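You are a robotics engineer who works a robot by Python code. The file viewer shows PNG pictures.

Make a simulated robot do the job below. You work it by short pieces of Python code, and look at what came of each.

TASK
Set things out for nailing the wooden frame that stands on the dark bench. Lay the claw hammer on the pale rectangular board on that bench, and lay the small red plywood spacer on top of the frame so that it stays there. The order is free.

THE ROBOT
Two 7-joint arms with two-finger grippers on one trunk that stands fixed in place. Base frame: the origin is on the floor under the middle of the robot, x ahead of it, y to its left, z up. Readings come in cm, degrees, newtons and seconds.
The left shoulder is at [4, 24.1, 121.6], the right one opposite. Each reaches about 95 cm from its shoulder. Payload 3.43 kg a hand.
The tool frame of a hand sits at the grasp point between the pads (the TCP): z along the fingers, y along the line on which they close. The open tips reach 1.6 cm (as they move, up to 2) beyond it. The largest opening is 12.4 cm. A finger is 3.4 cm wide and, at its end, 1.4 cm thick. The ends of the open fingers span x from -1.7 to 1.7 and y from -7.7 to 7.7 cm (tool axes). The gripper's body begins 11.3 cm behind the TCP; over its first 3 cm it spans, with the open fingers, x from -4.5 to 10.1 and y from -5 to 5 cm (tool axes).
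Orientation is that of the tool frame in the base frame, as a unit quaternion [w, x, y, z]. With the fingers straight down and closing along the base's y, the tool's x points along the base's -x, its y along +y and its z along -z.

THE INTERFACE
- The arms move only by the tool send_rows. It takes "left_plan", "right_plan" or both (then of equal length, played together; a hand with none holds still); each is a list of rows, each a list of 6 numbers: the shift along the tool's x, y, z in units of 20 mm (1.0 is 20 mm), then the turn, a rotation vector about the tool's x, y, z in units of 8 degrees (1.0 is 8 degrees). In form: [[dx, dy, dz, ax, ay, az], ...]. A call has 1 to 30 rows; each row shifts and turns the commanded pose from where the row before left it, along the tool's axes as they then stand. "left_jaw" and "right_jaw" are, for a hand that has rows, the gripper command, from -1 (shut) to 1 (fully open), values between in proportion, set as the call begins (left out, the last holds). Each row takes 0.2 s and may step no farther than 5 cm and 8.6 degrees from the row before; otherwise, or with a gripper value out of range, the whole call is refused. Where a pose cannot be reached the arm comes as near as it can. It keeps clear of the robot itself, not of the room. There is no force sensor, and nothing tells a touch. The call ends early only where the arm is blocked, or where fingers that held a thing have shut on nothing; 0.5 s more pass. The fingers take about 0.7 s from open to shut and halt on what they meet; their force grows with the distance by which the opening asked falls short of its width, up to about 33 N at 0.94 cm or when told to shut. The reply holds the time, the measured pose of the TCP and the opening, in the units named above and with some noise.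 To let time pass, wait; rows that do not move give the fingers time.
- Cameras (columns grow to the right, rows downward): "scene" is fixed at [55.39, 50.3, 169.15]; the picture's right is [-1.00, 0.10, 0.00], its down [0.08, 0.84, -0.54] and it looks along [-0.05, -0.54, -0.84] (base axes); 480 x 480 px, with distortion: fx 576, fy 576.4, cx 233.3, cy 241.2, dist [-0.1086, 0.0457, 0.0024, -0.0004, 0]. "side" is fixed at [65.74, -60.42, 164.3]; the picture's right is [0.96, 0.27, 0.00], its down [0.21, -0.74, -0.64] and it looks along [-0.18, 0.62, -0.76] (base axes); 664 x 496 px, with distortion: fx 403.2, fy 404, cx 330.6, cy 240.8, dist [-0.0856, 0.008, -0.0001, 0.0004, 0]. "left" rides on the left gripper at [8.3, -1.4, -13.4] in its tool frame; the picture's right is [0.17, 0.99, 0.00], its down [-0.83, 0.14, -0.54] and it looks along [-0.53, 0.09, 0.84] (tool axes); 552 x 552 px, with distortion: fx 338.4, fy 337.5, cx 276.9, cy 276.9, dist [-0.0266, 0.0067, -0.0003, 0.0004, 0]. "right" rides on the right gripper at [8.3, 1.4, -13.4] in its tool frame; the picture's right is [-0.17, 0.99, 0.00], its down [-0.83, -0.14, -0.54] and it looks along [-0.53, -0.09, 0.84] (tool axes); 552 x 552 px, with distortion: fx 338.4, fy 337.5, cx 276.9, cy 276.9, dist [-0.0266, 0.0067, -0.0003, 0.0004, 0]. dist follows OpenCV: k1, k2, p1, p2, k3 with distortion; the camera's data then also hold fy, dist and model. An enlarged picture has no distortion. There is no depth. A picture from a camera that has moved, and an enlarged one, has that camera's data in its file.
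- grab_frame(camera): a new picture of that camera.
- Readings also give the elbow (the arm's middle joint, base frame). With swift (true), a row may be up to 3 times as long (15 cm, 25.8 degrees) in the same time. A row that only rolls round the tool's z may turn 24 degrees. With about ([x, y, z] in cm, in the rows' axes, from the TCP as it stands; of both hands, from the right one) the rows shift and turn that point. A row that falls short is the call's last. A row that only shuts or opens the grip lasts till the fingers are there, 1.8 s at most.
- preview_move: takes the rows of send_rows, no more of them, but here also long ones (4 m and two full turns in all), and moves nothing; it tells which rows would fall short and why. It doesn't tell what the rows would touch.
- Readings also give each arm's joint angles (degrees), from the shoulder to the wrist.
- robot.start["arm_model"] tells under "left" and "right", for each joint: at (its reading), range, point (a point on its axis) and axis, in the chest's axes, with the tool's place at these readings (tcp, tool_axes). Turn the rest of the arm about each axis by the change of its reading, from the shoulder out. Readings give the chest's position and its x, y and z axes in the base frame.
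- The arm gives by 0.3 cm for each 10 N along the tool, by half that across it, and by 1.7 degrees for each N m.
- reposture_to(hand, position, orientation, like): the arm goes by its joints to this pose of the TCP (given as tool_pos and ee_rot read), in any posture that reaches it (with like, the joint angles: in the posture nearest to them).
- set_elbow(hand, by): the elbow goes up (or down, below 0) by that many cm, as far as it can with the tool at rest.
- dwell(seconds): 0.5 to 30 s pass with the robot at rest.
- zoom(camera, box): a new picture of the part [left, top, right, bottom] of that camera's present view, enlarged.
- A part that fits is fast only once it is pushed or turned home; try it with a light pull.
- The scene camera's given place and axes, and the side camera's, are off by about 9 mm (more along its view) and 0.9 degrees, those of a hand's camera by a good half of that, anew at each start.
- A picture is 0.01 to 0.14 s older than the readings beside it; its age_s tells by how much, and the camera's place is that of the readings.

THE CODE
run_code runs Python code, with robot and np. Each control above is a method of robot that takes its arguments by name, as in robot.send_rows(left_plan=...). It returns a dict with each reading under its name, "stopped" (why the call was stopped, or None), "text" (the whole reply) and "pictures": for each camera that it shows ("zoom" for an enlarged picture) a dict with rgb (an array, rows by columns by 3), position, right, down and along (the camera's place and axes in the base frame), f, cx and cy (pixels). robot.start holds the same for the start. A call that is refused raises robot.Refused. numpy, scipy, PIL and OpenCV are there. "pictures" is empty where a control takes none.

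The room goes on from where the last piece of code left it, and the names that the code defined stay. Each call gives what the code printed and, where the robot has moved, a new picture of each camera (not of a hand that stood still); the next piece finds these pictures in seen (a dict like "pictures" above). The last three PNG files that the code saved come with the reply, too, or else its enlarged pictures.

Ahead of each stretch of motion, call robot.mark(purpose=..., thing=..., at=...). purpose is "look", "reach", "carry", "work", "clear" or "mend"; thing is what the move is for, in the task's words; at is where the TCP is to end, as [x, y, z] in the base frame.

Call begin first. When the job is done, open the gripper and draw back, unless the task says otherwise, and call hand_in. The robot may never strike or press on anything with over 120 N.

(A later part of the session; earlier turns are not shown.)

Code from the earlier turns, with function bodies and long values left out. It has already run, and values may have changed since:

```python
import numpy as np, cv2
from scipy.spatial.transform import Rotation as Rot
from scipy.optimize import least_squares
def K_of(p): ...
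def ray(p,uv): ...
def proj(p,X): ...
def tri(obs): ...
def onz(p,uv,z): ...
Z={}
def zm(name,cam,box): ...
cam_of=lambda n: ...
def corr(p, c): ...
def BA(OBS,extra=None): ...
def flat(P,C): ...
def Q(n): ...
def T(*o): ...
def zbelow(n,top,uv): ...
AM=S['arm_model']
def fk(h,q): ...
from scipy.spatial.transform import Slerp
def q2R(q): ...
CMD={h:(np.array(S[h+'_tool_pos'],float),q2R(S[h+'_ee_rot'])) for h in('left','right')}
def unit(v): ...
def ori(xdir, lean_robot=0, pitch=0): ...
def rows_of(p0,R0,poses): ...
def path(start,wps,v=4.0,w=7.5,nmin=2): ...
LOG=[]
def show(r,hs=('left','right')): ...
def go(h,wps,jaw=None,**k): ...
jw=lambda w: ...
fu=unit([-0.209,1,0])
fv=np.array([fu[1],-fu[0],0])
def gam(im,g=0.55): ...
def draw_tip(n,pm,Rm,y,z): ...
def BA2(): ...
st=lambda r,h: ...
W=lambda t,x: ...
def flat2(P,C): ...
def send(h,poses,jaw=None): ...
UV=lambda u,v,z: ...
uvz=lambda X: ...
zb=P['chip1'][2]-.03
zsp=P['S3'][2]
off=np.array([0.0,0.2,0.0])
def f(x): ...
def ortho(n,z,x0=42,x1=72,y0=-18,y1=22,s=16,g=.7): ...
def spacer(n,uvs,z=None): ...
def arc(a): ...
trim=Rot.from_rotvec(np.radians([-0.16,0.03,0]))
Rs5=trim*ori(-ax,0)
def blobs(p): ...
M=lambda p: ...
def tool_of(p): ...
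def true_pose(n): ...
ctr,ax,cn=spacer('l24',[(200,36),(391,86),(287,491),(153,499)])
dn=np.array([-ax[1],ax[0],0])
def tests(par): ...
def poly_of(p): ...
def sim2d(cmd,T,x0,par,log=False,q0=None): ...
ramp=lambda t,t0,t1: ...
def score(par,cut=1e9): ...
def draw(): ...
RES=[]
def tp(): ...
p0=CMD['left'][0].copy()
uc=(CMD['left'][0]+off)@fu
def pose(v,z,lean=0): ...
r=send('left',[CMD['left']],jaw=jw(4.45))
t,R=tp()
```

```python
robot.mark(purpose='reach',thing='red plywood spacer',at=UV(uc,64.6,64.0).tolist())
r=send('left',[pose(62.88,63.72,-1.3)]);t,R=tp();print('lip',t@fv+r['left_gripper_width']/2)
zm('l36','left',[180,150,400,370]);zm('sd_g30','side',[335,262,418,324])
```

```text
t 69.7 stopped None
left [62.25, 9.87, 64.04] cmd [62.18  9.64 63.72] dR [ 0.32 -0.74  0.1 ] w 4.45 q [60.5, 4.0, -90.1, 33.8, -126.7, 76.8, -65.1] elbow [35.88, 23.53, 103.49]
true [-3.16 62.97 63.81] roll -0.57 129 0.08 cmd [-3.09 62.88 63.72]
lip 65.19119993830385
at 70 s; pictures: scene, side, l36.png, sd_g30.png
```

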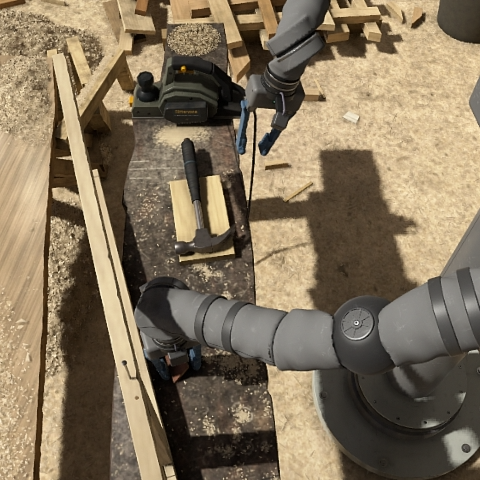

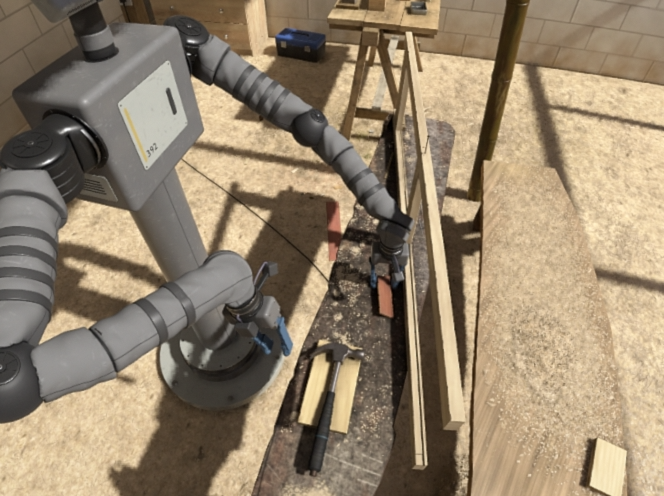

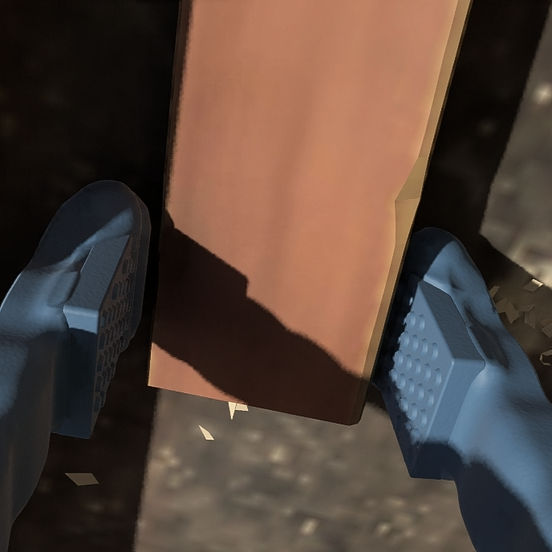

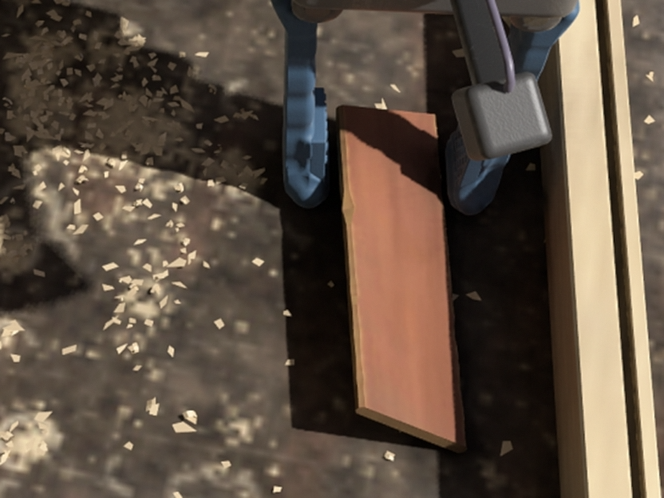

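```python
zm('l37','left',[190,0,470,350]);zm('sd_g31','side',[350,268,410,313]);zm('sc_g31','scene',[135,325,215,405])
```

```text
at 70 s; pictures: l37.png, sd_g31.png, sc_g31.png
```

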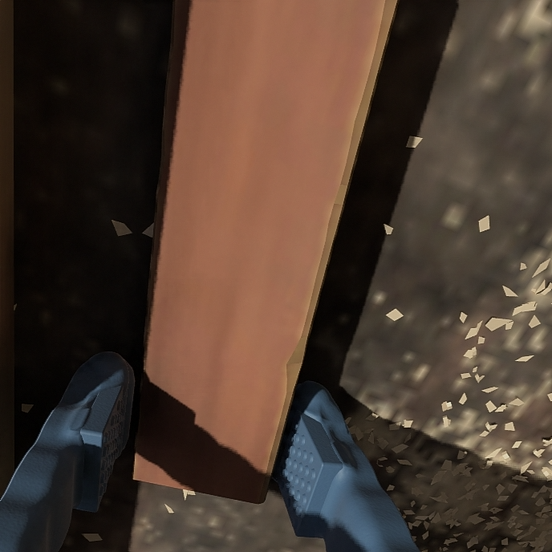

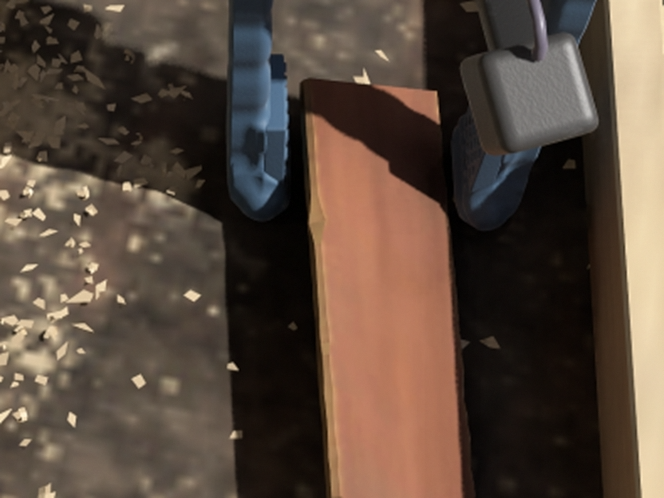

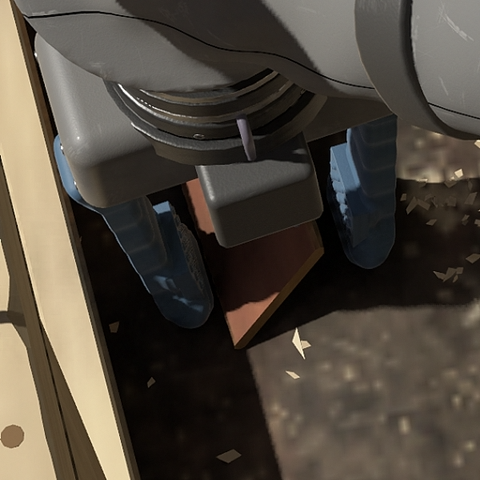

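```python
zm('sd_g32','side',[360,290,420,335]);zm('l38','left',[215,250,345,380])
X,e=T(('l37',(134,480)),('sd_g31',(438,91)),('sc_g31',(236,346)));print('S4',uvz(X),e)
X,e=T(('l37',(256,502)),('sd_g31',(311,81)),('sc_g31',(316,250)));print('S3',uvz(X),e)
print('S1 on z',[uvz(onz(Q('sd_g30'),(464,447),z)) for z in (62.6,63.0)],'S2',[uvz(onz(Q('sd_g30'),(361,408),z)) for z in (64.3,64.8)])
print('shadow',[uvz(onz(Q('sd_g30'),uv,zb)) for uv in[(291,428),(282,208)]])
print(Z['l38']['age_s'])
```

```text
S4 [-0.33 64.67 62.69] [0.11, 0.11, 0.04]
S3 [-1.84 61.16 64.88] [0.14, 0.23, 0.32]
S1 on z [array([-14.77,  65.37,  62.6 ]), array([-15.  ,  65.31,  63.  ])] S2 [array([-14.45,  61.56,  64.3 ]), array([-14.74,  61.51,  64.8 ])]
shadow [array([-14.21,  59.26,  62.19]), array([-4.84, 58.85, 62.19])]
0.072
at 70 s; pictures: sd_g32.png, l38.png
```

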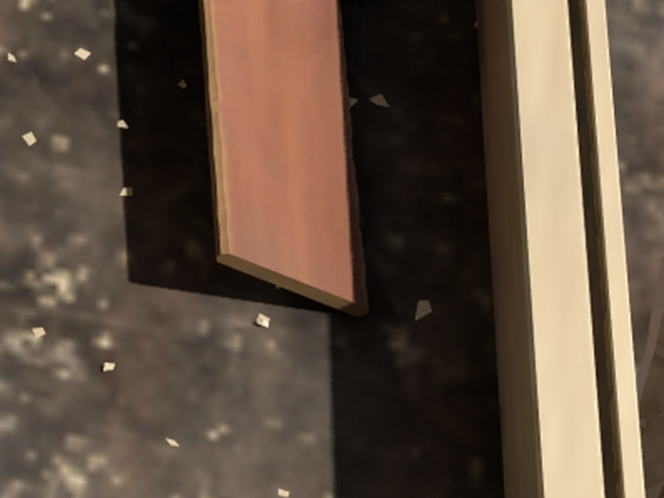

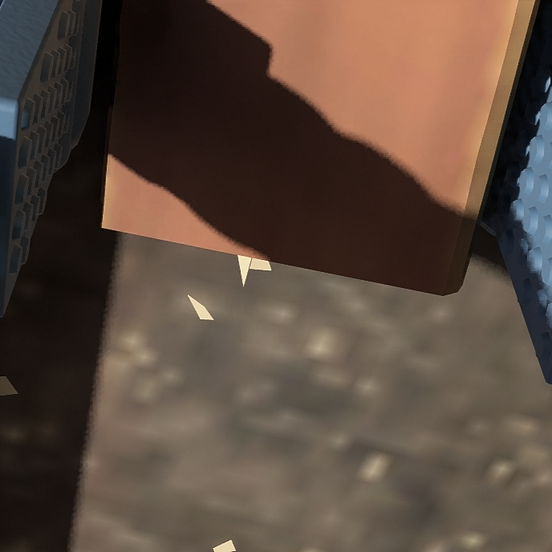

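```python
r=send('left',[pose(63.2,64.6,0)],jaw=jw(2.7));t,R=tp()
zm('l39','left',[180,150,400,370]);zm('sd_g33','side',[335,262,418,324])
```

```text
t 70.8 stopped None
left [62.38, 9.86, 64.73] cmd [62.5  9.7 64.6] dR [-0.02  0.11  0.17] w 2.67 q [61.2, 5.5, -90.4, 36.7, -127.1, 77.2, -63.7] elbow [36.13, 24.49, 103.49]
true [-3.09 63.17 64.47] roll -0.11 129 0.09 cmd [-3.09 63.2  64.6 ]
at 71 s; pictures: scene, left, side, l39.png, sd_g33.png
```

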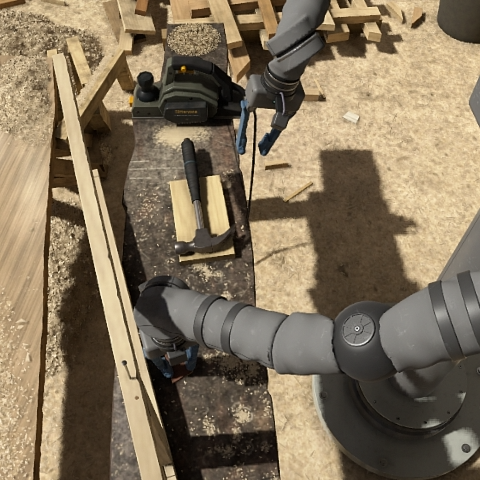

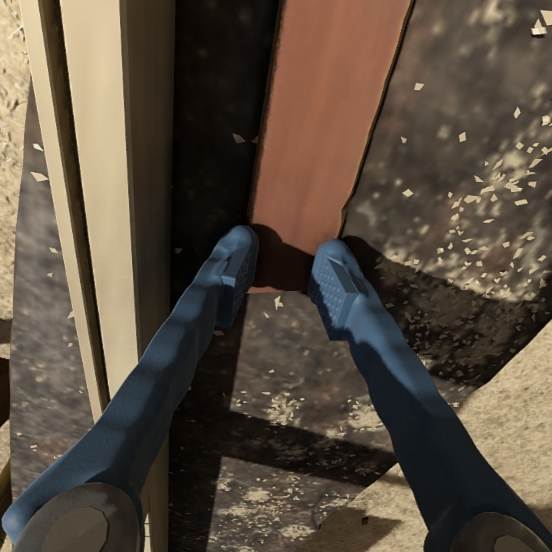

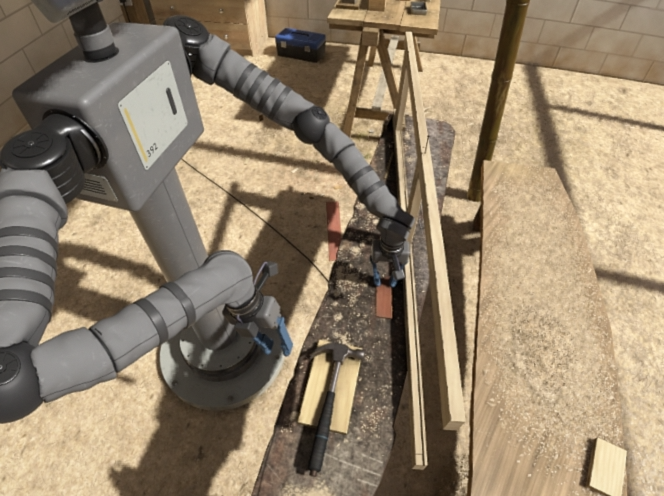

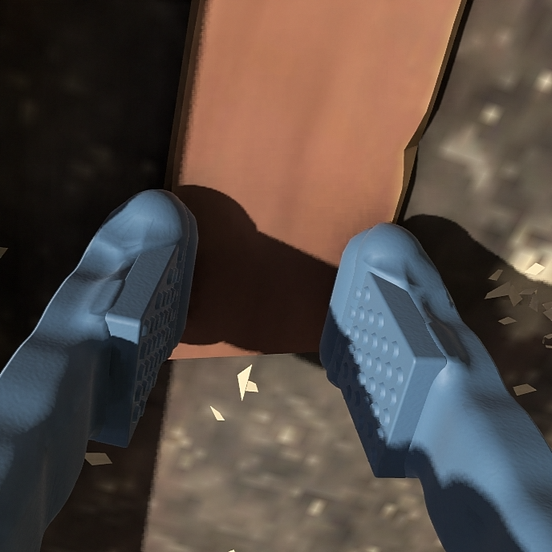

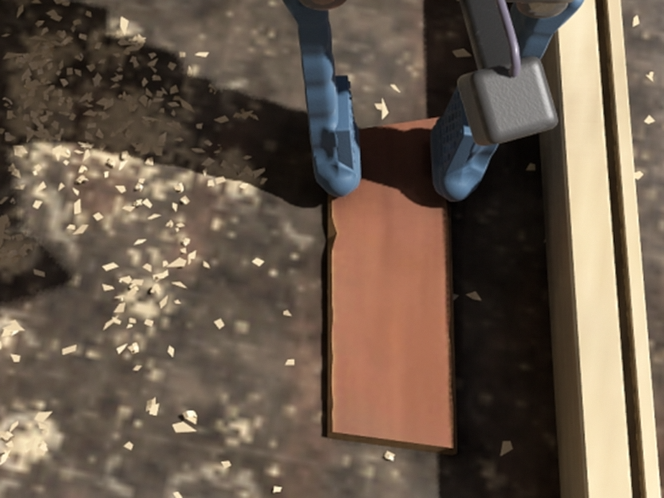

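```python
def sched(keys):
    K=np.array(keys,float)
    return lambda t:tuple(np.interp(t,K[:,0],K[:,j]) for j in(1,2,3,4))
def run(par,plan):
    # far lip starts 0.6 cm over the far edge (x=2.25)
    keys=[(0,-.6,.6,4.5,0),(.2,-.6,-.2,4.5,0),(.5,-.15,-.2,4.5,0),(.7,-.15,-.2,4.5,0)]+[(.7+a[0],)+tuple(a[1:]) for a in plan]
    keys=[(t,x/100,z/100,w/200,np.radians(ro)) for t,x,z,w,ro in keys]
    o=sim2d(sched(keys),keys[-1][0],0,par,True)
    return o
plans={
'shut,rise':[(.05,-.15,-.2,3.6,0),(.25,-.15,-.2,0,0),(.5,-.15,-.2,0,0),(1.5,-.15,3.0,0,0),(2,-.15,6,0,0)],
'lean,shut,rise':[(.2,-.15,-.3,4.5,2.5),(.45,-.15,-.3,0,2.5),(.7,-.15,-.3,0,2.5),(1.7,-.15,3.0,0,2.5),(2.2,-.15,6,0,2.5)],
'shut,roll':[(.25,-.15,-.2,0,0),(.5,-.15,-.2,0,0),(1.3,-.15,0.6,0,20),(2,-.15,3,0,20),(2.5,-.15,6,0,20)],
'2cyc':[(.03,-.15,-.2,4.2,0),(.1,-.15,-.2,4.2,0),(.3,0,-.2,4.2,0),(.4,0,-.2,4.2,0),(.43,0,-.2,3.9,0),(.5,0,-.2,3.9,0),(.7,.15,-.2,3.9,0),(.8,.15,-.2,3.9,0),(1.02,.15,-.2,0,0),(1.2,.15,-.2,0,0),(2.2,.15,3,0,0),(2.7,.15,6,0,0)],
}
box=dict(fb=1e-5,ft=1e-5,fh=.5,nb=1e-5,nt=1e-5,nh=.5,r=.007)
ens=[dict(box,tau=.005,d=d,db=d,imp=imp,ns=ns,muf=mf,mub=mb) for d,imp,ns in((.99,10,3),(.99,10,0),(.99,2,0)) for mf,mb in((.35,.7),(.7,.8),(1.1,1.1))]+[a[1] for a in RES[:4]]
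for par in ens:
    s_=''
    for nm,pl_ in plans.items():
        o=run(par,pl_);s_+=' | a0 %3.0f a %4.0f z %.1f w %.1f'%(-np.degrees(o[345,2]),-np.degrees(o[-1,2]),o[-1,1]*100,o[-1,5]*200)
    print('imp %2d ns %d mu %.2f %.2f'%(par['imp'],par['ns'],par['muf'],par['mub']),s_)
```

```text
imp 10 ns 3 mu 0.35 0.70  | a0  42 a   89 z 6.2 w 0.4 | a0  42 a   86 z 5.6 w 0.4 | a0  42 a   74 z 5.8 w 0.3 | a0  42 a   90 z 8.3 w 0.4
imp 10 ns 3 mu 0.70 0.80  | a0  45 a   86 z 4.9 w 0.4 | a0  45 a   84 z 5.0 w 0.4 | a0  45 a    0 z 0.2 w 0.0 | a0  45 a   88 z 6.0 w 0.4
imp 10 ns 3 mu 1.10 1.10  | a0  50 a   84 z 4.9 w 0.5 | a0  50 a   82 z 5.1 w 0.5 | a0  50 a   28 z 5.3 w 0.2 | a0  50 a   87 z 6.1 w 0.4
imp 10 ns 0 mu 0.35 0.70  | a0  43 a   90 z 6.6 w 0.4 | a0  43 a   87 z 6.5 w 0.4 | a0  43 a   74 z 6.0 w 0.3 | a0  43 a   90 z 8.3 w 0.4
imp 10 ns 0 mu 0.70 0.80  | a0  46 a   88 z 5.0 w 0.4 | a0  46 a   85 z 5.1 w 0.4 | a0  46 a    0 z 0.2 w 0.0 | a0  46 a   89 z 6.1 w 0.4
imp 10 ns 0 mu 1.10 1.10  | a0  49 a   86 z 5.0 w 0.4 | a0  49 a   84 z 5.1 w 0.4 | a0  49 a   28 z 5.3 w 0.2 | a0  49 a   88 z 6.2 w 0.4
imp  2 ns 0 mu 0.35 0.70  | a0  46 a   90 z 8.3 w 0.4 | a0  46 a   87 z 8.3 w 0.4 | a0  46 a   73 z 8.1 w 0.3 | a0  46 a   90 z 8.3 w 0.4
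imp  2 ns 0 mu 0.70 0.80  | a0  47 a   90 z 5.7 w 0.4 | a0  47 a   87 z 5.8 w 0.4 | a0  47 a   74 z 5.1 w 0.4 | a0  47 a   90 z 8.2 w 0.4
imp  2 ns 0 mu 1.10 1.10  | a0  48 a   90 z 5.6 w 0.4 | a0  48 a   87 z 5.8 w 0.4 | a0  48 a   74 z 4.9 w 0.4 | a0  48 a   90 z 6.9 w 0.4
imp 10 ns 0 mu 0.14 1.16  | a0  11 a   95 z 9.0 w 0.0 | a0  11 a   87 z 6.0 w 0.3 | a0  11 a   95 z 9.0 w 0.0 | a0  11 a   95 z 9.0 w 0.0
imp 10 ns 3 mu 0.45 1.25  | a0  15 a   87 z 8.0 w 0.5 | a0  15 a    0 z 0.2 w 0.0 | a0  15 a   73 z 8.2 w 0.4 | a0  15 a   87 z 8.0 w 0.5
imp  1 ns 0 mu 0.42 1.48  | a0   0 a    0 z 0.2 w 0.0 | a0   0 a    0 z 0.2 w 0.0 | a0   0 a    0 z 0.2 w 0.0 | a0   0 a    0 z 0.2 w 0.0
imp  1 ns 0 mu 0.47 1.34  | a0  11 a   90 z 5.9 w 0.4 | a0  11 a    0 z 0.2 w 0.0 | a0  11 a   74 z 5.8 w 0.4 | a0  11 a   90 z 6.2 w 0.4
at 71 s; pictures: none, as the robot has not moved
```

```python
t,R=tp();tl,Rl_=tool_of(Z['l39'])
far=[uvz(onz(Q('l39'),uv,zsp)+(t-tl)) for uv in[(195,0),(172,185)]];near=[uvz(onz(Q('l39'),uv,zsp)+(t-tl)) for uv in[(463,0),(430,105),(398,215)]]
print(far,near)
ve=far[1][1]+(far[1][1]-far[0][1])/(far[1][0]-far[0][0])*(uc-far[1][0]);print('edge',ve)
v0=ve-0.6-2.25
robot.mark(purpose='mend',thing='red plywood spacer',at=UV(uc,v0+.5,64.2).tolist())
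r=send('left',[pose(v0+.4,64.75),pose(v0,64.7),pose(v0,64.45),pose(v0-.05,64.05),pose(v0+.1,63.8),pose(v0+.3,63.8)],jaw=jw(4.5));tp()
zm('l40','left',[180,150,400,370]);zm('sd_g34','side',[335,262,418,324])
```

```text
true [-3.09 63.17 64.47] roll -0.12 122 0.08 cmd [-3.09 63.2  64.6 ]
[array([-7.93, 65.26, 62.48]), array([-4.54, 65.15, 62.48])] [array([-8.79, 60.83, 62.48]), array([-6.96, 60.82, 62.48]), array([-4.75, 60.76, 62.48])]
edge 65.10295942603206
t 72.4 stopped None
left [62.02, 9.65, 64.28] cmd [61.86  9.57 63.8 ] dR [ 0.13 -0.44  0.1 ] w 4.49 q [60.8, 6.1, -90.9, 38.7, -128.0, 76.4, -61.5] elbow [36.05, 24.86, 103.4]
true [-3.21 62.74 64.16] roll 0.56 144 0.08 cmd [-3.09 62.55 63.8 ]
at 72 s; pictures: scene, left, side, l40.png, sd_g34.png
```

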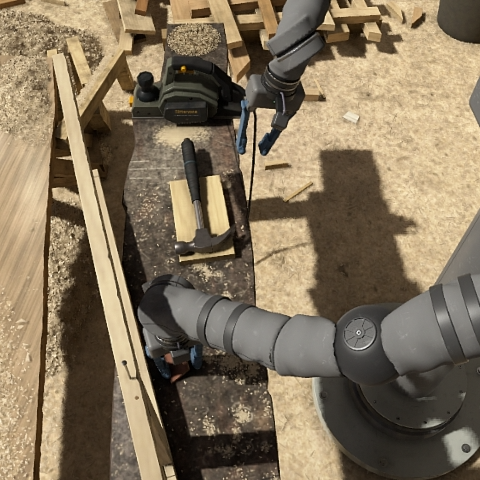

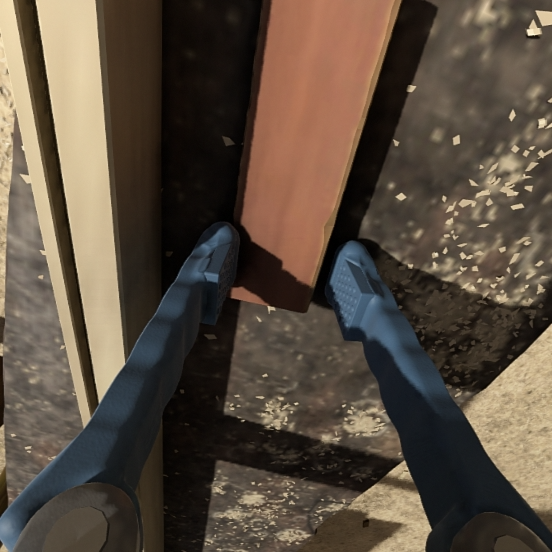

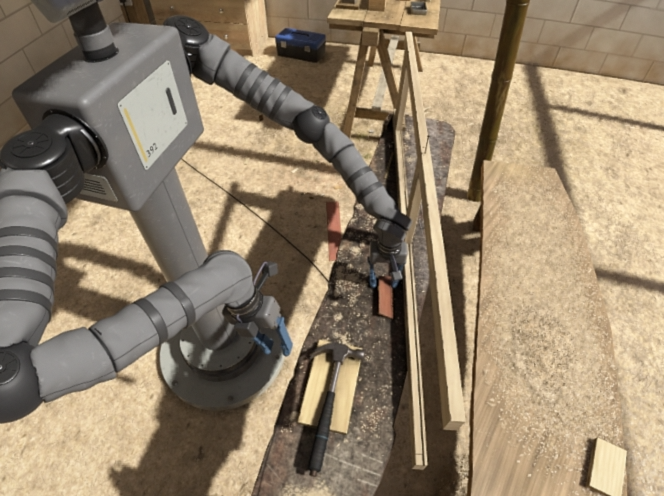

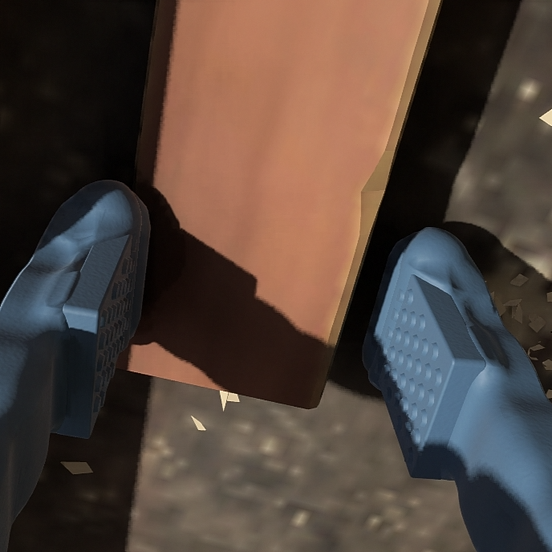

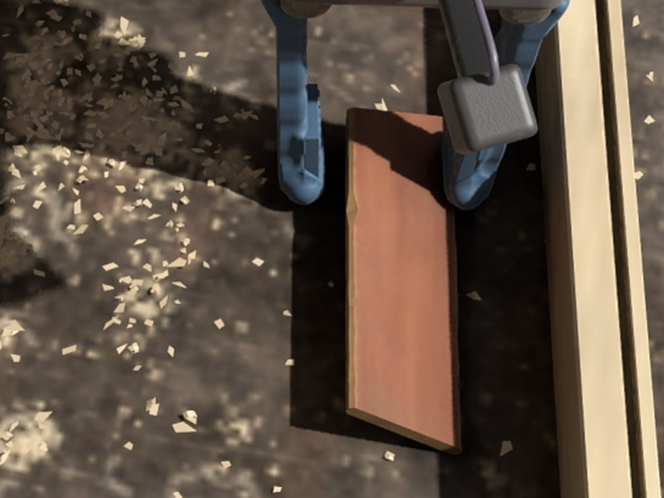

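```python
robot.mark(purpose='reach',thing='red plywood spacer',at=UV(uc,63.0,66.5).tolist())
v1=v0+.3
r=send('left',[pose(v1+.14,63.8)]);tp()
zm('sd_g35','side',[335,262,418,324])
r=send('left',[CMD['left']],jaw=jw(4.15));tp()
zm('l41','left',[180,150,400,370]);zm('sd_g36','side',[335,262,418,324])
```

```text
t 73.0 stopped None
left [62.13, 9.78, 64.21] cmd [62.   9.6 63.8] dR [ 0.13 -0.44  0.01] w 4.53 q [60.8, 5.9, -90.8, 38.2, -127.8, 76.3, -61.9] elbow [36.13, 24.87, 103.65]
true [-3.21 62.87 64.11] roll 0.59 131 0.07 cmd [-3.09 62.69 63.8 ]
t 73.9 stopped None
left [62.17, 9.81, 64.2] cmd [62.   9.6 63.8] dR [ 0.42 -0.82 -0.15] w 4.15 q [60.8, 5.9, -91.0, 38.2, -128.0, 76.3, -61.7] elbow [36.13, 24.87, 103.65]
true [-3.19 62.91 64.1 ] roll 0.79 136 0.08 cmd [-3.09 62.69 63.8 ]
at 74 s; pictures: scene, left, side, sd_g35.png, l41.png, sd_g36.png
```

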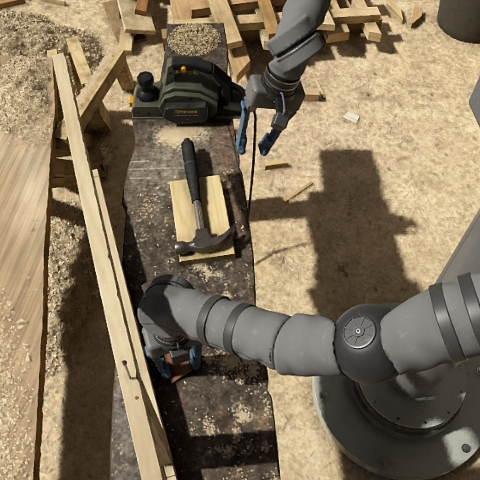

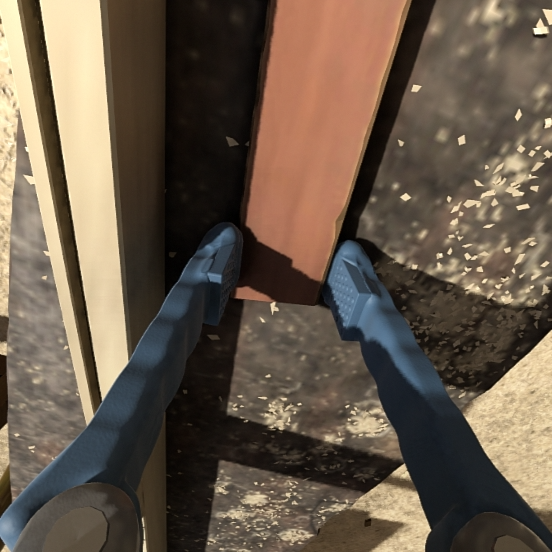

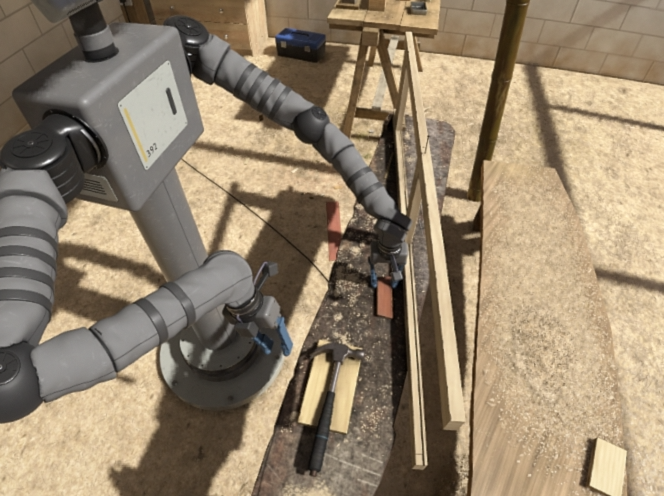

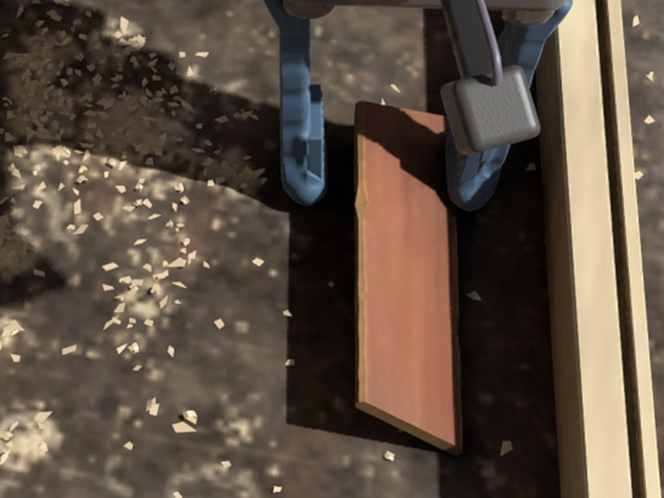

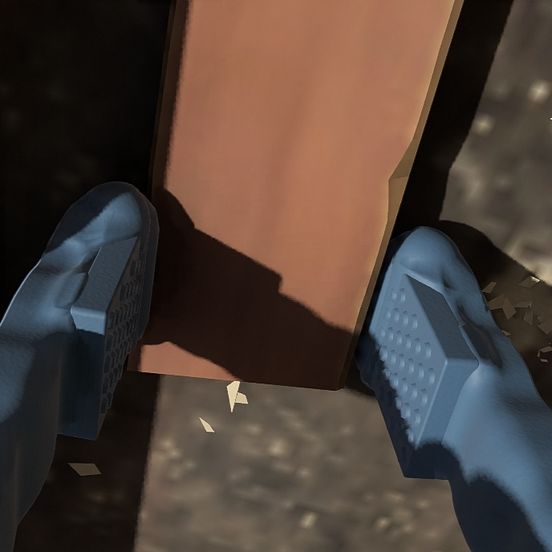

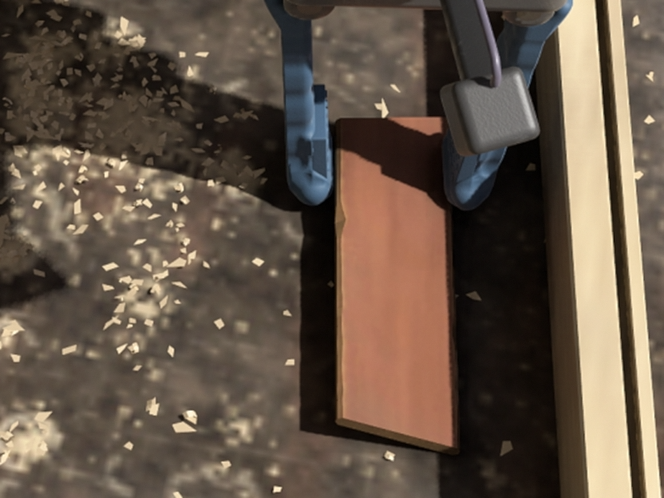

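```python
r=send('left',[pose(v1+.2,64.0)],jaw=jw(2.9));tp()
zm('l42','left',[180,150,400,370]);zm('sd_g37','side',[335,262,418,324])
```

```text
t 75.1 stopped None
left [62.04, 9.65, 64.52] cmd [62.06  9.61 64.  ] dR [ 0.33 -0.74  0.01] w 3.15 q [61.0, 6.2, -91.1, 39.1, -128.0, 76.6, -61.3] elbow [36.17, 24.93, 103.68]
true [-3.29 62.78 64.33] roll 0.66 135 0.07 cmd [-3.09 62.75 64.  ]
at 75 s; pictures: scene, left, side, l42.png, sd_g37.png
```

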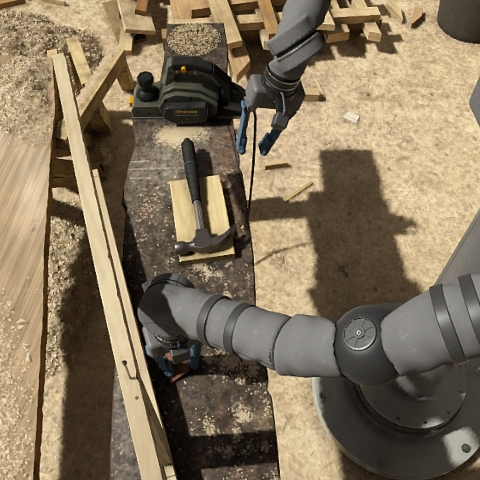

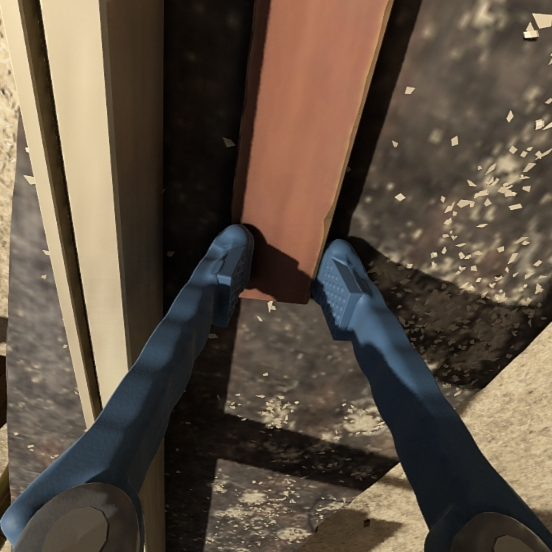

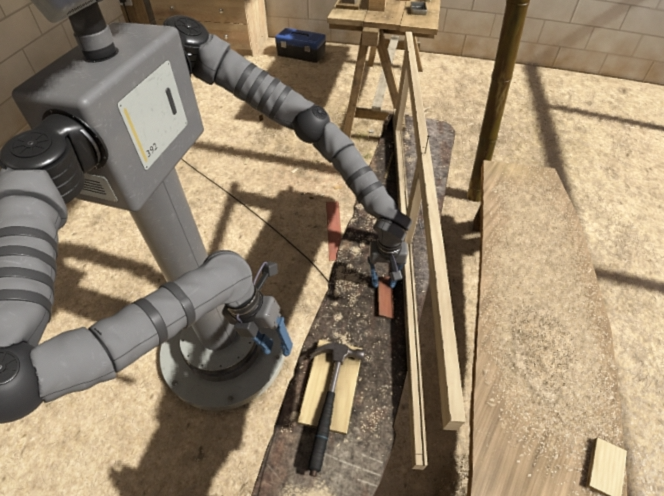

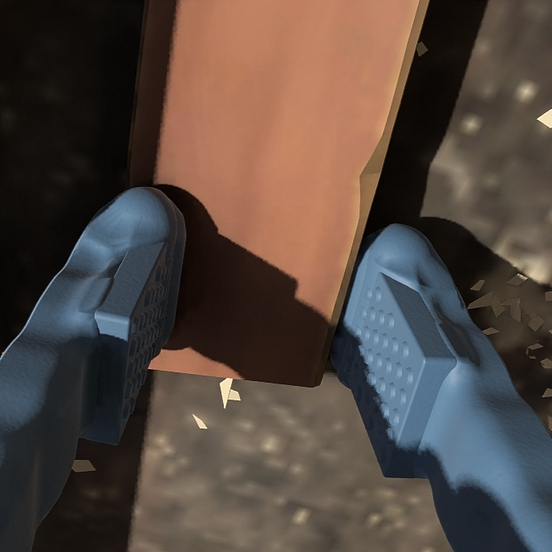

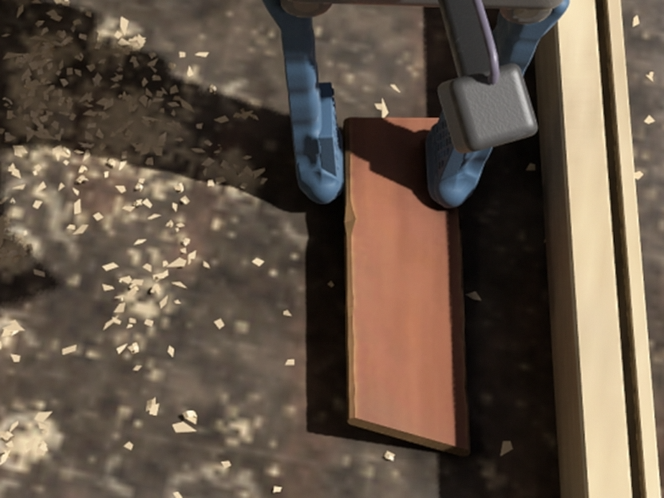

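```python
v2=v1+.2
r=send('left',[pose(v2+a,z) for a,z in[(.05,64.1),(.15,64.35),(.25,64.7),(.4,65.05),(.5,65.35)]],jaw=-1);tp()
zm('l43','left',[180,150,400,370]);zm('sd_g38','side',[335,262,418,324])
```

```text
t 76.4 stopped stopped in row 5 (left hand): the held thing left the tool; the commanded pose is now the measured one
left [62.3, 9.94, 65.33] cmd [62.55  9.72 65.35] dR [ 0.18 -0.19  0.1 ] w 0.0 q [61.9, 6.6, -91.1, 39.3, -127.4, 77.9, -62.1] elbow [36.76, 25.1, 104.19]
true [-3.09 63.18 65.16] roll 0.17 128 0.1 cmd [-2.82 63.06 65.33]
at 76 s; pictures: scene, left, side, l43.png, sd_g38.png
```

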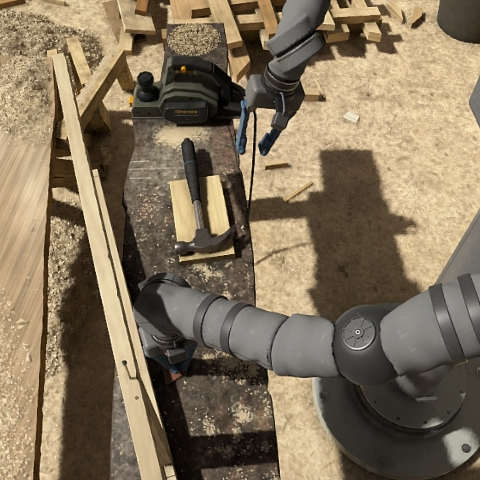

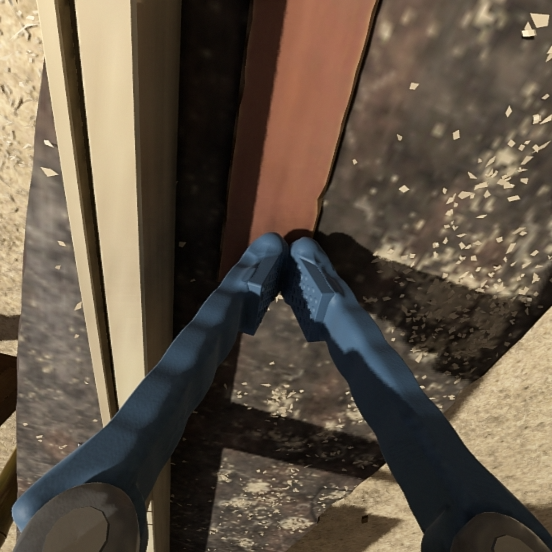

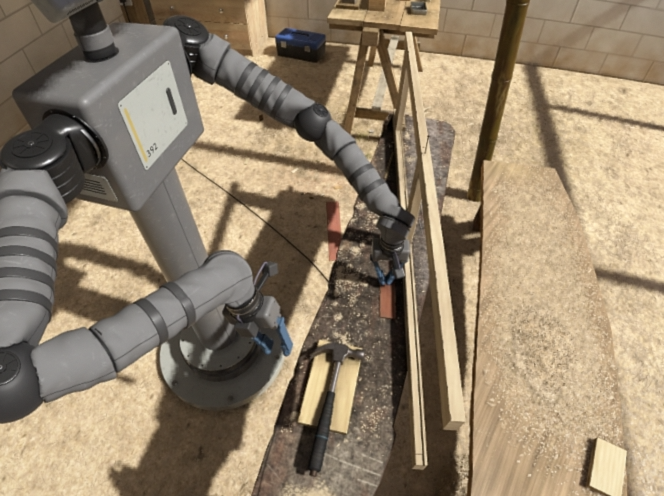

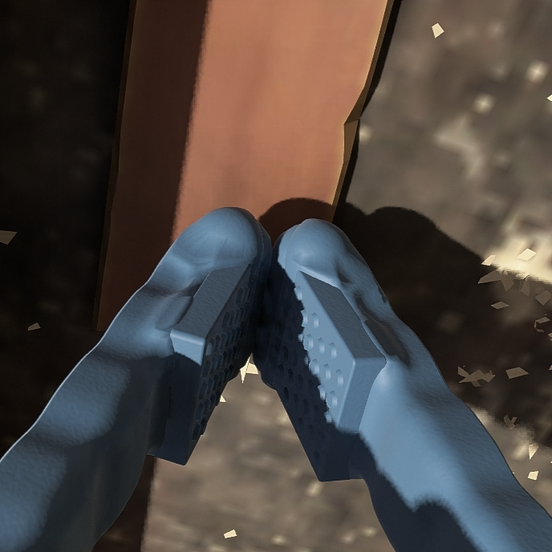

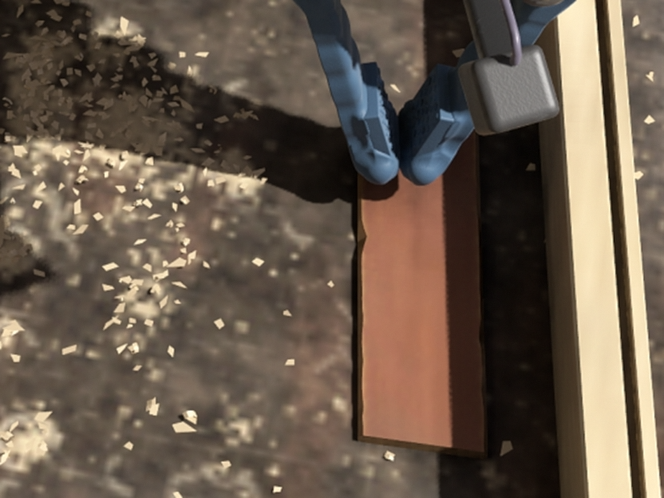

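```python
t,R=tp()
CMD['left']=(t+[0,0,.12]-off,trim*ori(-ax,0.25))
Z['l44']=robot.grab_frame(camera='left')['pictures']['left'];tl,_=tool_of(Z['l44'])
print('far',[uvz(onz(Q('l43'),uv,zsp)+(t-tl)) for uv in[(130,0),(113,180),(97,330)]],'near',[uvz(onz(Q('l43'),uv,zsp)+(t-tl)) for uv in[(390,0),(365,85),(335,200)]])
c3,ax3,cn3=spacer('sd_g38',[(486,451),(362,436),(361,132),(476,113)])
print([uvz(c) for c in cn3])
def grasp_pose(foot_v,alpha,beta,gam,s_u,depth):
    a,b,g=np.radians([alpha,beta,gam]);dv_=np.array([ax[1],-ax[0],0]);ez=np.array([0,0,1.])
    foot=UV(s_u,foot_v,zb);up=-np.cos(a)*dv_+np.sin(a)*ez;nrm=np.sin(a)*dv_+np.cos(a)*ez
    c=foot+up*(4.5-depth)+nrm*.25
    d=np.cos(b)*dv_-np.sin(b)*ez;z=np.cos(g)*d+np.sin(g)*ax;x=np.cos(g)*ax-np.sin(g)*d
    return c-z*0.8,Rot.from_matrix(np.stack([x,np.cross(z,x),z],1))
Gr,Rr_=grasp_pose(66.45,37,39,25,-12.3,1.0);print(Gr,Rr_.as_matrix().round(2))
preR=Gr-4*Rr_.apply([0,0,1])
Rh=Rot.from_matrix(np.stack([fu,np.cross(fv,fu),fv],1))
print(robot.preview_move(right_plan=rows_of(*CMD['right'],[(preR,Rr_),(Gr,Rr_),(UV(-15,57,75),Rr_),(UV(-17,58,100),Rh),(UV(-17,66,104),Rh),(UV(-17,66,100.8),Rh)]))['text'])
zm('sc_g40','scene',[130,300,230,400])
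```

```text
true [-3.09 63.18 65.16] roll 0.18 129 0.1 cmd [-2.82 63.06 65.33]
far [array([-7.55, 66.42, 62.46]), array([-4.09, 66.34, 62.46]), array([-0.47, 66.29, 62.46])] near [array([-8.43, 61.92, 62.46]), array([-6.89, 61.95, 62.46]), array([-4.52, 61.91, 62.46])]
[[67.78, -1.06, 62.66], [63.44, -1.68, 62.66], [60.8, 11.21, 62.66], [64.87, 13.29, 62.66]] centre [64.26  5.46 62.66] angle 101.5
[array([-14.91,  66.13,  62.66]), array([-14.62,  61.75,  62.66]), array([-1.47, 61.8 , 62.66]), array([-0.26, 66.21, 62.66])]
[64.51806129  0.48292878 64.95216999] [[-0.53  0.61  0.59]
 [ 0.81  0.15  0.57]
 [ 0.27  0.78 -0.57]]
right hand would fall short: row 4, 5, 6 (row 4: joint 5 at its end (1 is at the shoulder); short by 21.9 cm and 41.0 degrees; another posture of the arm reaches the last pose)
at 76 s; pictures: scene, side, sc_g40.png
```

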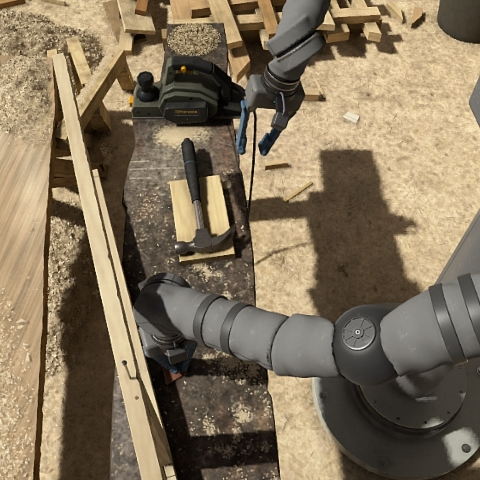

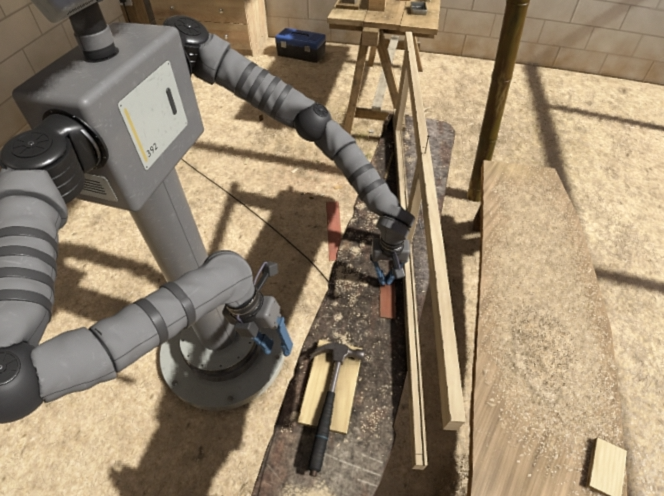

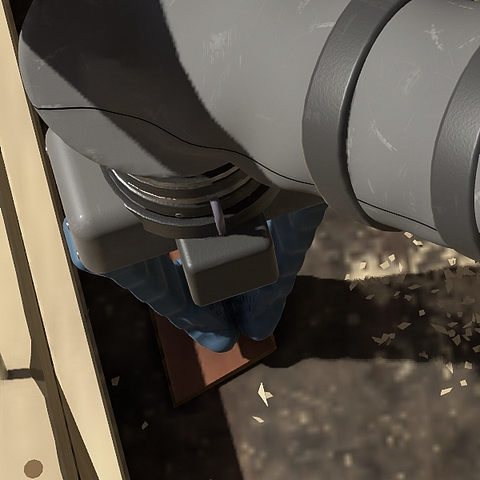

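```python
ax=unit(ax3+unit(fu+fv*(-0.018)));print(np.degrees(np.arctan2(ax[1],ax[0])))
Gr,Rr_=grasp_pose(66.45,37,39,25,-12.6,1.0);preR=Gr-4*Rr_.apply([0,0,1])
def RH(yaw): return Rot.from_rotvec([0,0,np.radians(yaw)])*Rh
for u in (-15,-25,-33,-41):
    for yaw in (0,10,25):
        R_=RH(yaw);mid=Slerp([0,1],Rot.concatenate([Rr_,R_]))(.5)
        print(u,yaw,robot.preview_move(right_plan=rows_of(*CMD['right'],[(preR,Rr_),(Gr,Rr_),(UV(-17,58,72),Rr_),(UV((u-17)/2,57,90),mid),(UV(u,60,104),R_),(UV(u,66,104),R_),(UV(u,66,100.8),R_)]))['text'][:130])
```

```text
102.18224232276047
-15 0 right hand would fall short: row 1, 4, 5, 6, 7 (row 1: joint 5 at its end (1 is at the shoulder); short by 14.7 cm and 20.0 degree
-15 10 right hand would fall short: row 1, 4, 5, 6, 7 (row 1: joint 5 at its end (1 is at the shoulder); short by 14.7 cm and 20.0 degree
-15 25 right hand would fall short: row 1 (row 1: joint 5 at its end (1 is at the shoulder); short by 14.7 cm and 20.0 degrees; another p
-25 0 right hand would fall short: row 1, 4, 5, 6, 7 (row 1: joint 5 at its end (1 is at the shoulder); short by 14.7 cm and 20.0 degree
-25 10 right hand would fall short: row 1, 4, 5 (row 1: joint 5 at its end (1 is at the shoulder); short by 14.7 cm and 20.0 degrees; ano
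-25 25 right hand would fall short: row 1 (row 1: joint 5 at its end (1 is at the shoulder); short by 14.7 cm and 20.0 degrees; another p
-33 0 right hand would fall short: row 1, 4, 5, 6 (row 1: joint 5 at its end (1 is at the shoulder); short by 14.7 cm and 20.0 degrees; 
-33 10 right hand would fall short: row 1 (row 1: joint 5 at its end (1 is at the shoulder); short by 14.7 cm and 20.0 degrees; another p
-33 25 right hand would fall short: row 1 (row 1: joint 5 at its end (1 is at the shoulder); short by 14.7 cm and 20.0 degrees; another p
-41 0 right hand would fall short: row 1 (row 1: joint 5 at its end (1 is at the shoulder); short by 14.7 cm and 20.0 degrees; another p
-41 10 right hand would fall short: row 1 (row 1: joint 5 at its end (1 is at the shoulder); short by 14.7 cm and 20.0 degrees; another p
-41 25 right hand would fall short: row 1 (row 1: joint 5 at its end (1 is at the shoulder); short by 14.7 cm and 20.0 degrees; another p
at 76 s; pictures: scene, side
```

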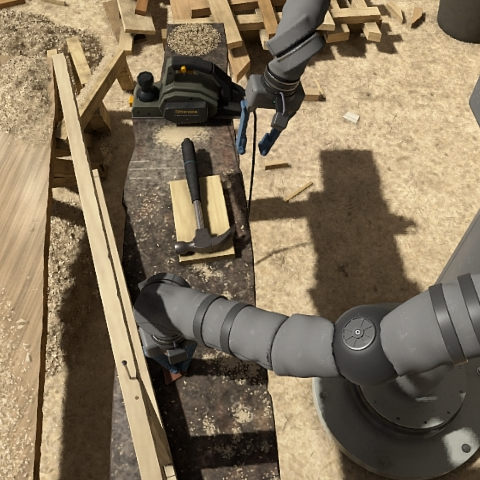

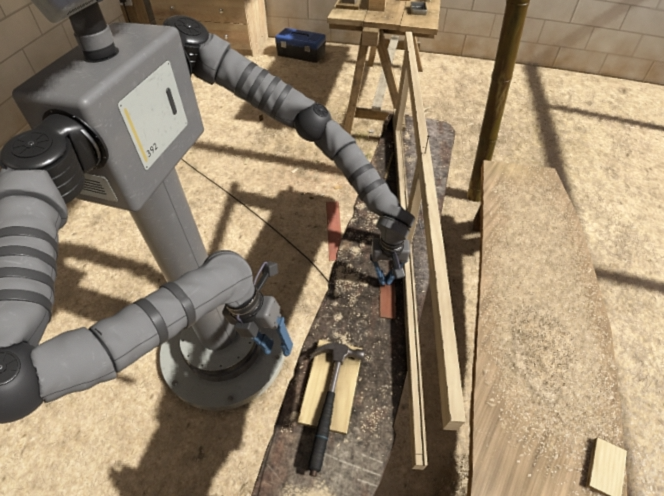

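```python
rngs=np.array(AM['right']['range'])
def swivel(pts):
    s_,e_,w_=pts[1],pts[3],pts[5];n=unit(w_-s_);d=unit(np.array([0,0,-1.])+n*n[2]);o=np.cross(d,n);o=o if o[1]<0 else -o
    e=e_-s_;return np.degrees(np.arctan2(e@o,e@d))
def ik(p,R,sw,q0):
    def f(q):
        t,Rm_,pts=fk('right',q);return np.r_[t-p,np.degrees((Rot.from_matrix(Rm_)*R.inv()).as_rotvec())*.5,(swivel(pts)-sw)*.2]
    s=least_squares(f,q0);q=(s.x+180)%360-180;return q,s.cost
qn=np.array(LOG[-1]['right_joint angles']);print(qn,swivel(fk('right',qn)[2]))
for nm,(p,R_) in dict(pre=(preR,Rr_),grasp=(Gr,Rr_),p15=(UV(-17,66,100.8),RH(0)),p30=(UV(-30,66,100.8),RH(0))).items():
    for sw in (0,20,40,60,80):
        q,c=ik(p,R_,sw,[50,10,-60,70,-120,40,-50]);q2,c2=ik(p,R_,sw,np.r_[q[:4],q[4]+180,-q[5],q[6]+180])
        print(nm,sw,q.round(0),q2[4:].round(0),round(c+c2,2),fk('right',q)[2][3].round(0))
```

```text
[  80.4   63.3 -105.2  127.9 -146.6   80.9  -43.9] 98.81358322538402
pre 0 [  13.   -2.  -11.   73. -153.   50. -136.] [ 53. -50.  71.] 0.0 [ 15. -22.  87.]
pre 20 [  17.    8.  -27.   73. -146.   40. -118.] [ 55. -40.  82.] 0.0 [ 17. -28.  87.]
pre 40 [  23.   17.  -45.   73. -143.   30.  -98.] [ 53. -30.  97.] 0.0 [ 20. -33.  90.]
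pre 60 [  33.   24.  -65.   73. -148.   20.  -70.] [ 42. -20. 120.] 0.0 [ 24. -36.  93.]
pre 80 [  45.   27.  -87.   73. -175.   14.  -23.] [ 12. -14. 164.] 0.0 [ 28. -38.  98.]
grasp 0 [  19.   -4.  -12.   60. -147.   43. -138.] [ 55. -43.  64.] 0.0 [ 19. -21.  88.]
grasp 20 [  22.    5.  -30.   60. -139.   34. -122.] [ 58. -34.  75.] 0.0 [ 20. -26.  89.]
grasp 40 [  28.   12.  -48.   60. -134.   24. -104.] [ 58. -24.  88.] 0.0 [ 23. -29.  91.]
grasp 60 [  37.   17.  -68.   60. -137.   15.  -78.] [ 50. -15. 109.] 0.0 [ 26. -32.  94.]
grasp 80 [  46.   19.  -89.   61. -173.    8.  -21.] [ 11.  -8. 163.] 0.0 [ 30. -33.  97.]
p15 0 [ 14.  -6. -21. 104. 152.  36. -83.] [-10. -36. 116.] 0.0 [ 16. -19.  87.]
p15 20 [ 21.   8. -34. 104. 139.  44. -58.] [-18. -44. 145.] 0.0 [ 20. -27.  88.]
p15 40 [ 32.  19. -50. 104. 132.  55. -41.] [-19. -55. 168.] 0.0 [ 24. -34.  92.]
p15 60 [ 46.  27. -69. 104. 129.  66. -26.] [ -15.  -66. -171.] 0.0 [ 29. -38.  99.]
p15 80 [ 62.  30. -90. 104. 129.  76. -14.] [  -8.  -76. -151.] 0.0 [ 34. -39. 106.]
p30 0 [  15.   -1.   -4.  105. -174.   35. -112.] [ 24. -35.  86.] 0.0 [ 16. -23.  87.]
p30 20 [ 18.  14. -18. 105. 169.  33. -78.] [  6. -33. 119.] 0.0 [ 18. -32.  88.]
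p30 40 [ 25.  27. -33. 105. 151.  37. -47.] [-10. -37. 152.] 0.0 [ 20. -39.  92.]
p30 60 [ 37.  38. -53. 105. 139.  45. -23.] [ -17.  -45. -180.] 0.0 [ 24. -45.  99.]
p30 80 [ 55.  45. -79. 105. 132.  56.  -6.] [ -18.  -56. -156.] 0.0 [ 27. -48. 106.]
at 76 s; pictures: none, as the robot has not moved
```

```python
zr=Rr_.apply([0,0,1])
for back,upz in ((12,0),(16,3)):
    pA=Gr-back*zr+[0,0,upz];qA,c=ik(pA,Rr_,20,[17,8,-27,73,55,-40,82]);print(pA.round(1),qA.round(0),c)
    for f_ in np.linspace(0,1,11):
        t_,Rm_,pts_=fk('right',qn+(qA-qn)*f_);cam=t_+Rm_@[9,1.4,-13];print('  ',t_.round(0),'v %.0f'%(t_@fv),'cam',cam.round(0),'wrist',pts_[5].round(0),'elbow',pts_[3].round(0))
```

```text
[57.4 -6.5 71.8] [  7.  13. -20.  93.  55. -52.  89.] 1.101664234844356e-20
   [ 44. -27.  84.] v 38 cam [ 41. -18.  97.] wrist [ 37. -27. 108.] elbow [ 23. -55. 118.]
   [ 42. -16.  84.] v 38 cam [ 43. -13.  99.] wrist [ 39. -25. 107.] elbow [ 25. -54. 115.]
   [40. -6. 87.] v 38 cam [ 46.  -9. 102.] wrist [ 41. -22. 106.] elbow [ 26. -52. 112.]
   [41.  2. 93.] v 41 cam [ 50.  -7. 103.] wrist [ 42. -20. 105.] elbow [ 27. -49. 108.]
   [ 45.   6. 100.] v 45 cam [ 53.  -7. 103.] wrist [ 43. -18. 104.] elbow [ 27. -47. 104.]
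   [ 51.   7. 105.] v 51 cam [ 55.  -8. 100.] wrist [ 44. -17. 103.] elbow [ 26. -44. 100.]
   [ 58.   4. 105.] v 58 cam [56. -8. 95.] wrist [ 45. -16. 101.] elbow [ 24. -42.  97.]
   [ 64.  -1. 101.] v 63 cam [54. -7. 90.] wrist [ 46. -16.  98.] elbow [ 22. -39.  93.]
   [67. -5. 92.] v 64 cam [52. -6. 87.] wrist [ 46. -17.  95.] elbow [ 19. -37.  90.]
   [64. -7. 81.] v 61 cam [48. -6. 84.] wrist [ 45. -18.  91.] elbow [ 15. -34.  88.]
   [57. -6. 72.] v 55 cam [46. -6. 83.] wrist [ 43. -20.  86.] elbow [ 11. -31.  86.]
[55.  -8.7 77.1] [  3.  15. -16. 105.  57. -62.  96.] 1.2291181658221757e-26
   [ 44. -27.  84.] v 38 cam [ 41. -18.  97.] wrist [ 37. -27. 108.] elbow [ 23. -55. 118.]
   [ 41. -16.  84.] v 37 cam [ 43. -12. 100.] wrist [ 39. -24. 107.] elbow [ 25. -54. 115.]
   [39. -5. 89.] v 37 cam [ 45.  -8. 103.] wrist [ 40. -22. 107.] elbow [ 26. -52. 111.]
   [39.  3. 96.] v 39 cam [ 48.  -7. 105.] wrist [ 40. -19. 106.] elbow [ 27. -50. 108.]
   [ 43.   7. 103.] v 43 cam [ 51.  -7. 105.] wrist [ 41. -17. 105.] elbow [ 26. -47. 104.]
   [ 49.   7. 109.] v 49 cam [ 53.  -7. 102.] wrist [ 42. -16. 105.] elbow [ 25. -45. 100.]
   [ 56.   3. 109.] v 56 cam [53. -8. 98.] wrist [ 42. -16. 103.] elbow [ 23. -43.  96.]
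   [ 62.  -2. 105.] v 60 cam [52. -8. 94.] wrist [ 43. -17. 101.] elbow [ 21. -40.  93.]
   [64. -6. 96.] v 61 cam [49. -7. 91.] wrist [ 43. -18.  99.] elbow [ 17. -38.  90.]
   [61. -9. 86.] v 58 cam [46. -7. 89.] wrist [ 42. -20.  95.] elbow [ 13. -35.  88.]
   [55. -9. 77.] v 52 cam [43. -9. 88.] wrist [ 40. -22.  91.] elbow [  9. -33.  86.]
at 76 s; pictures: none, as the robot has not moved
```

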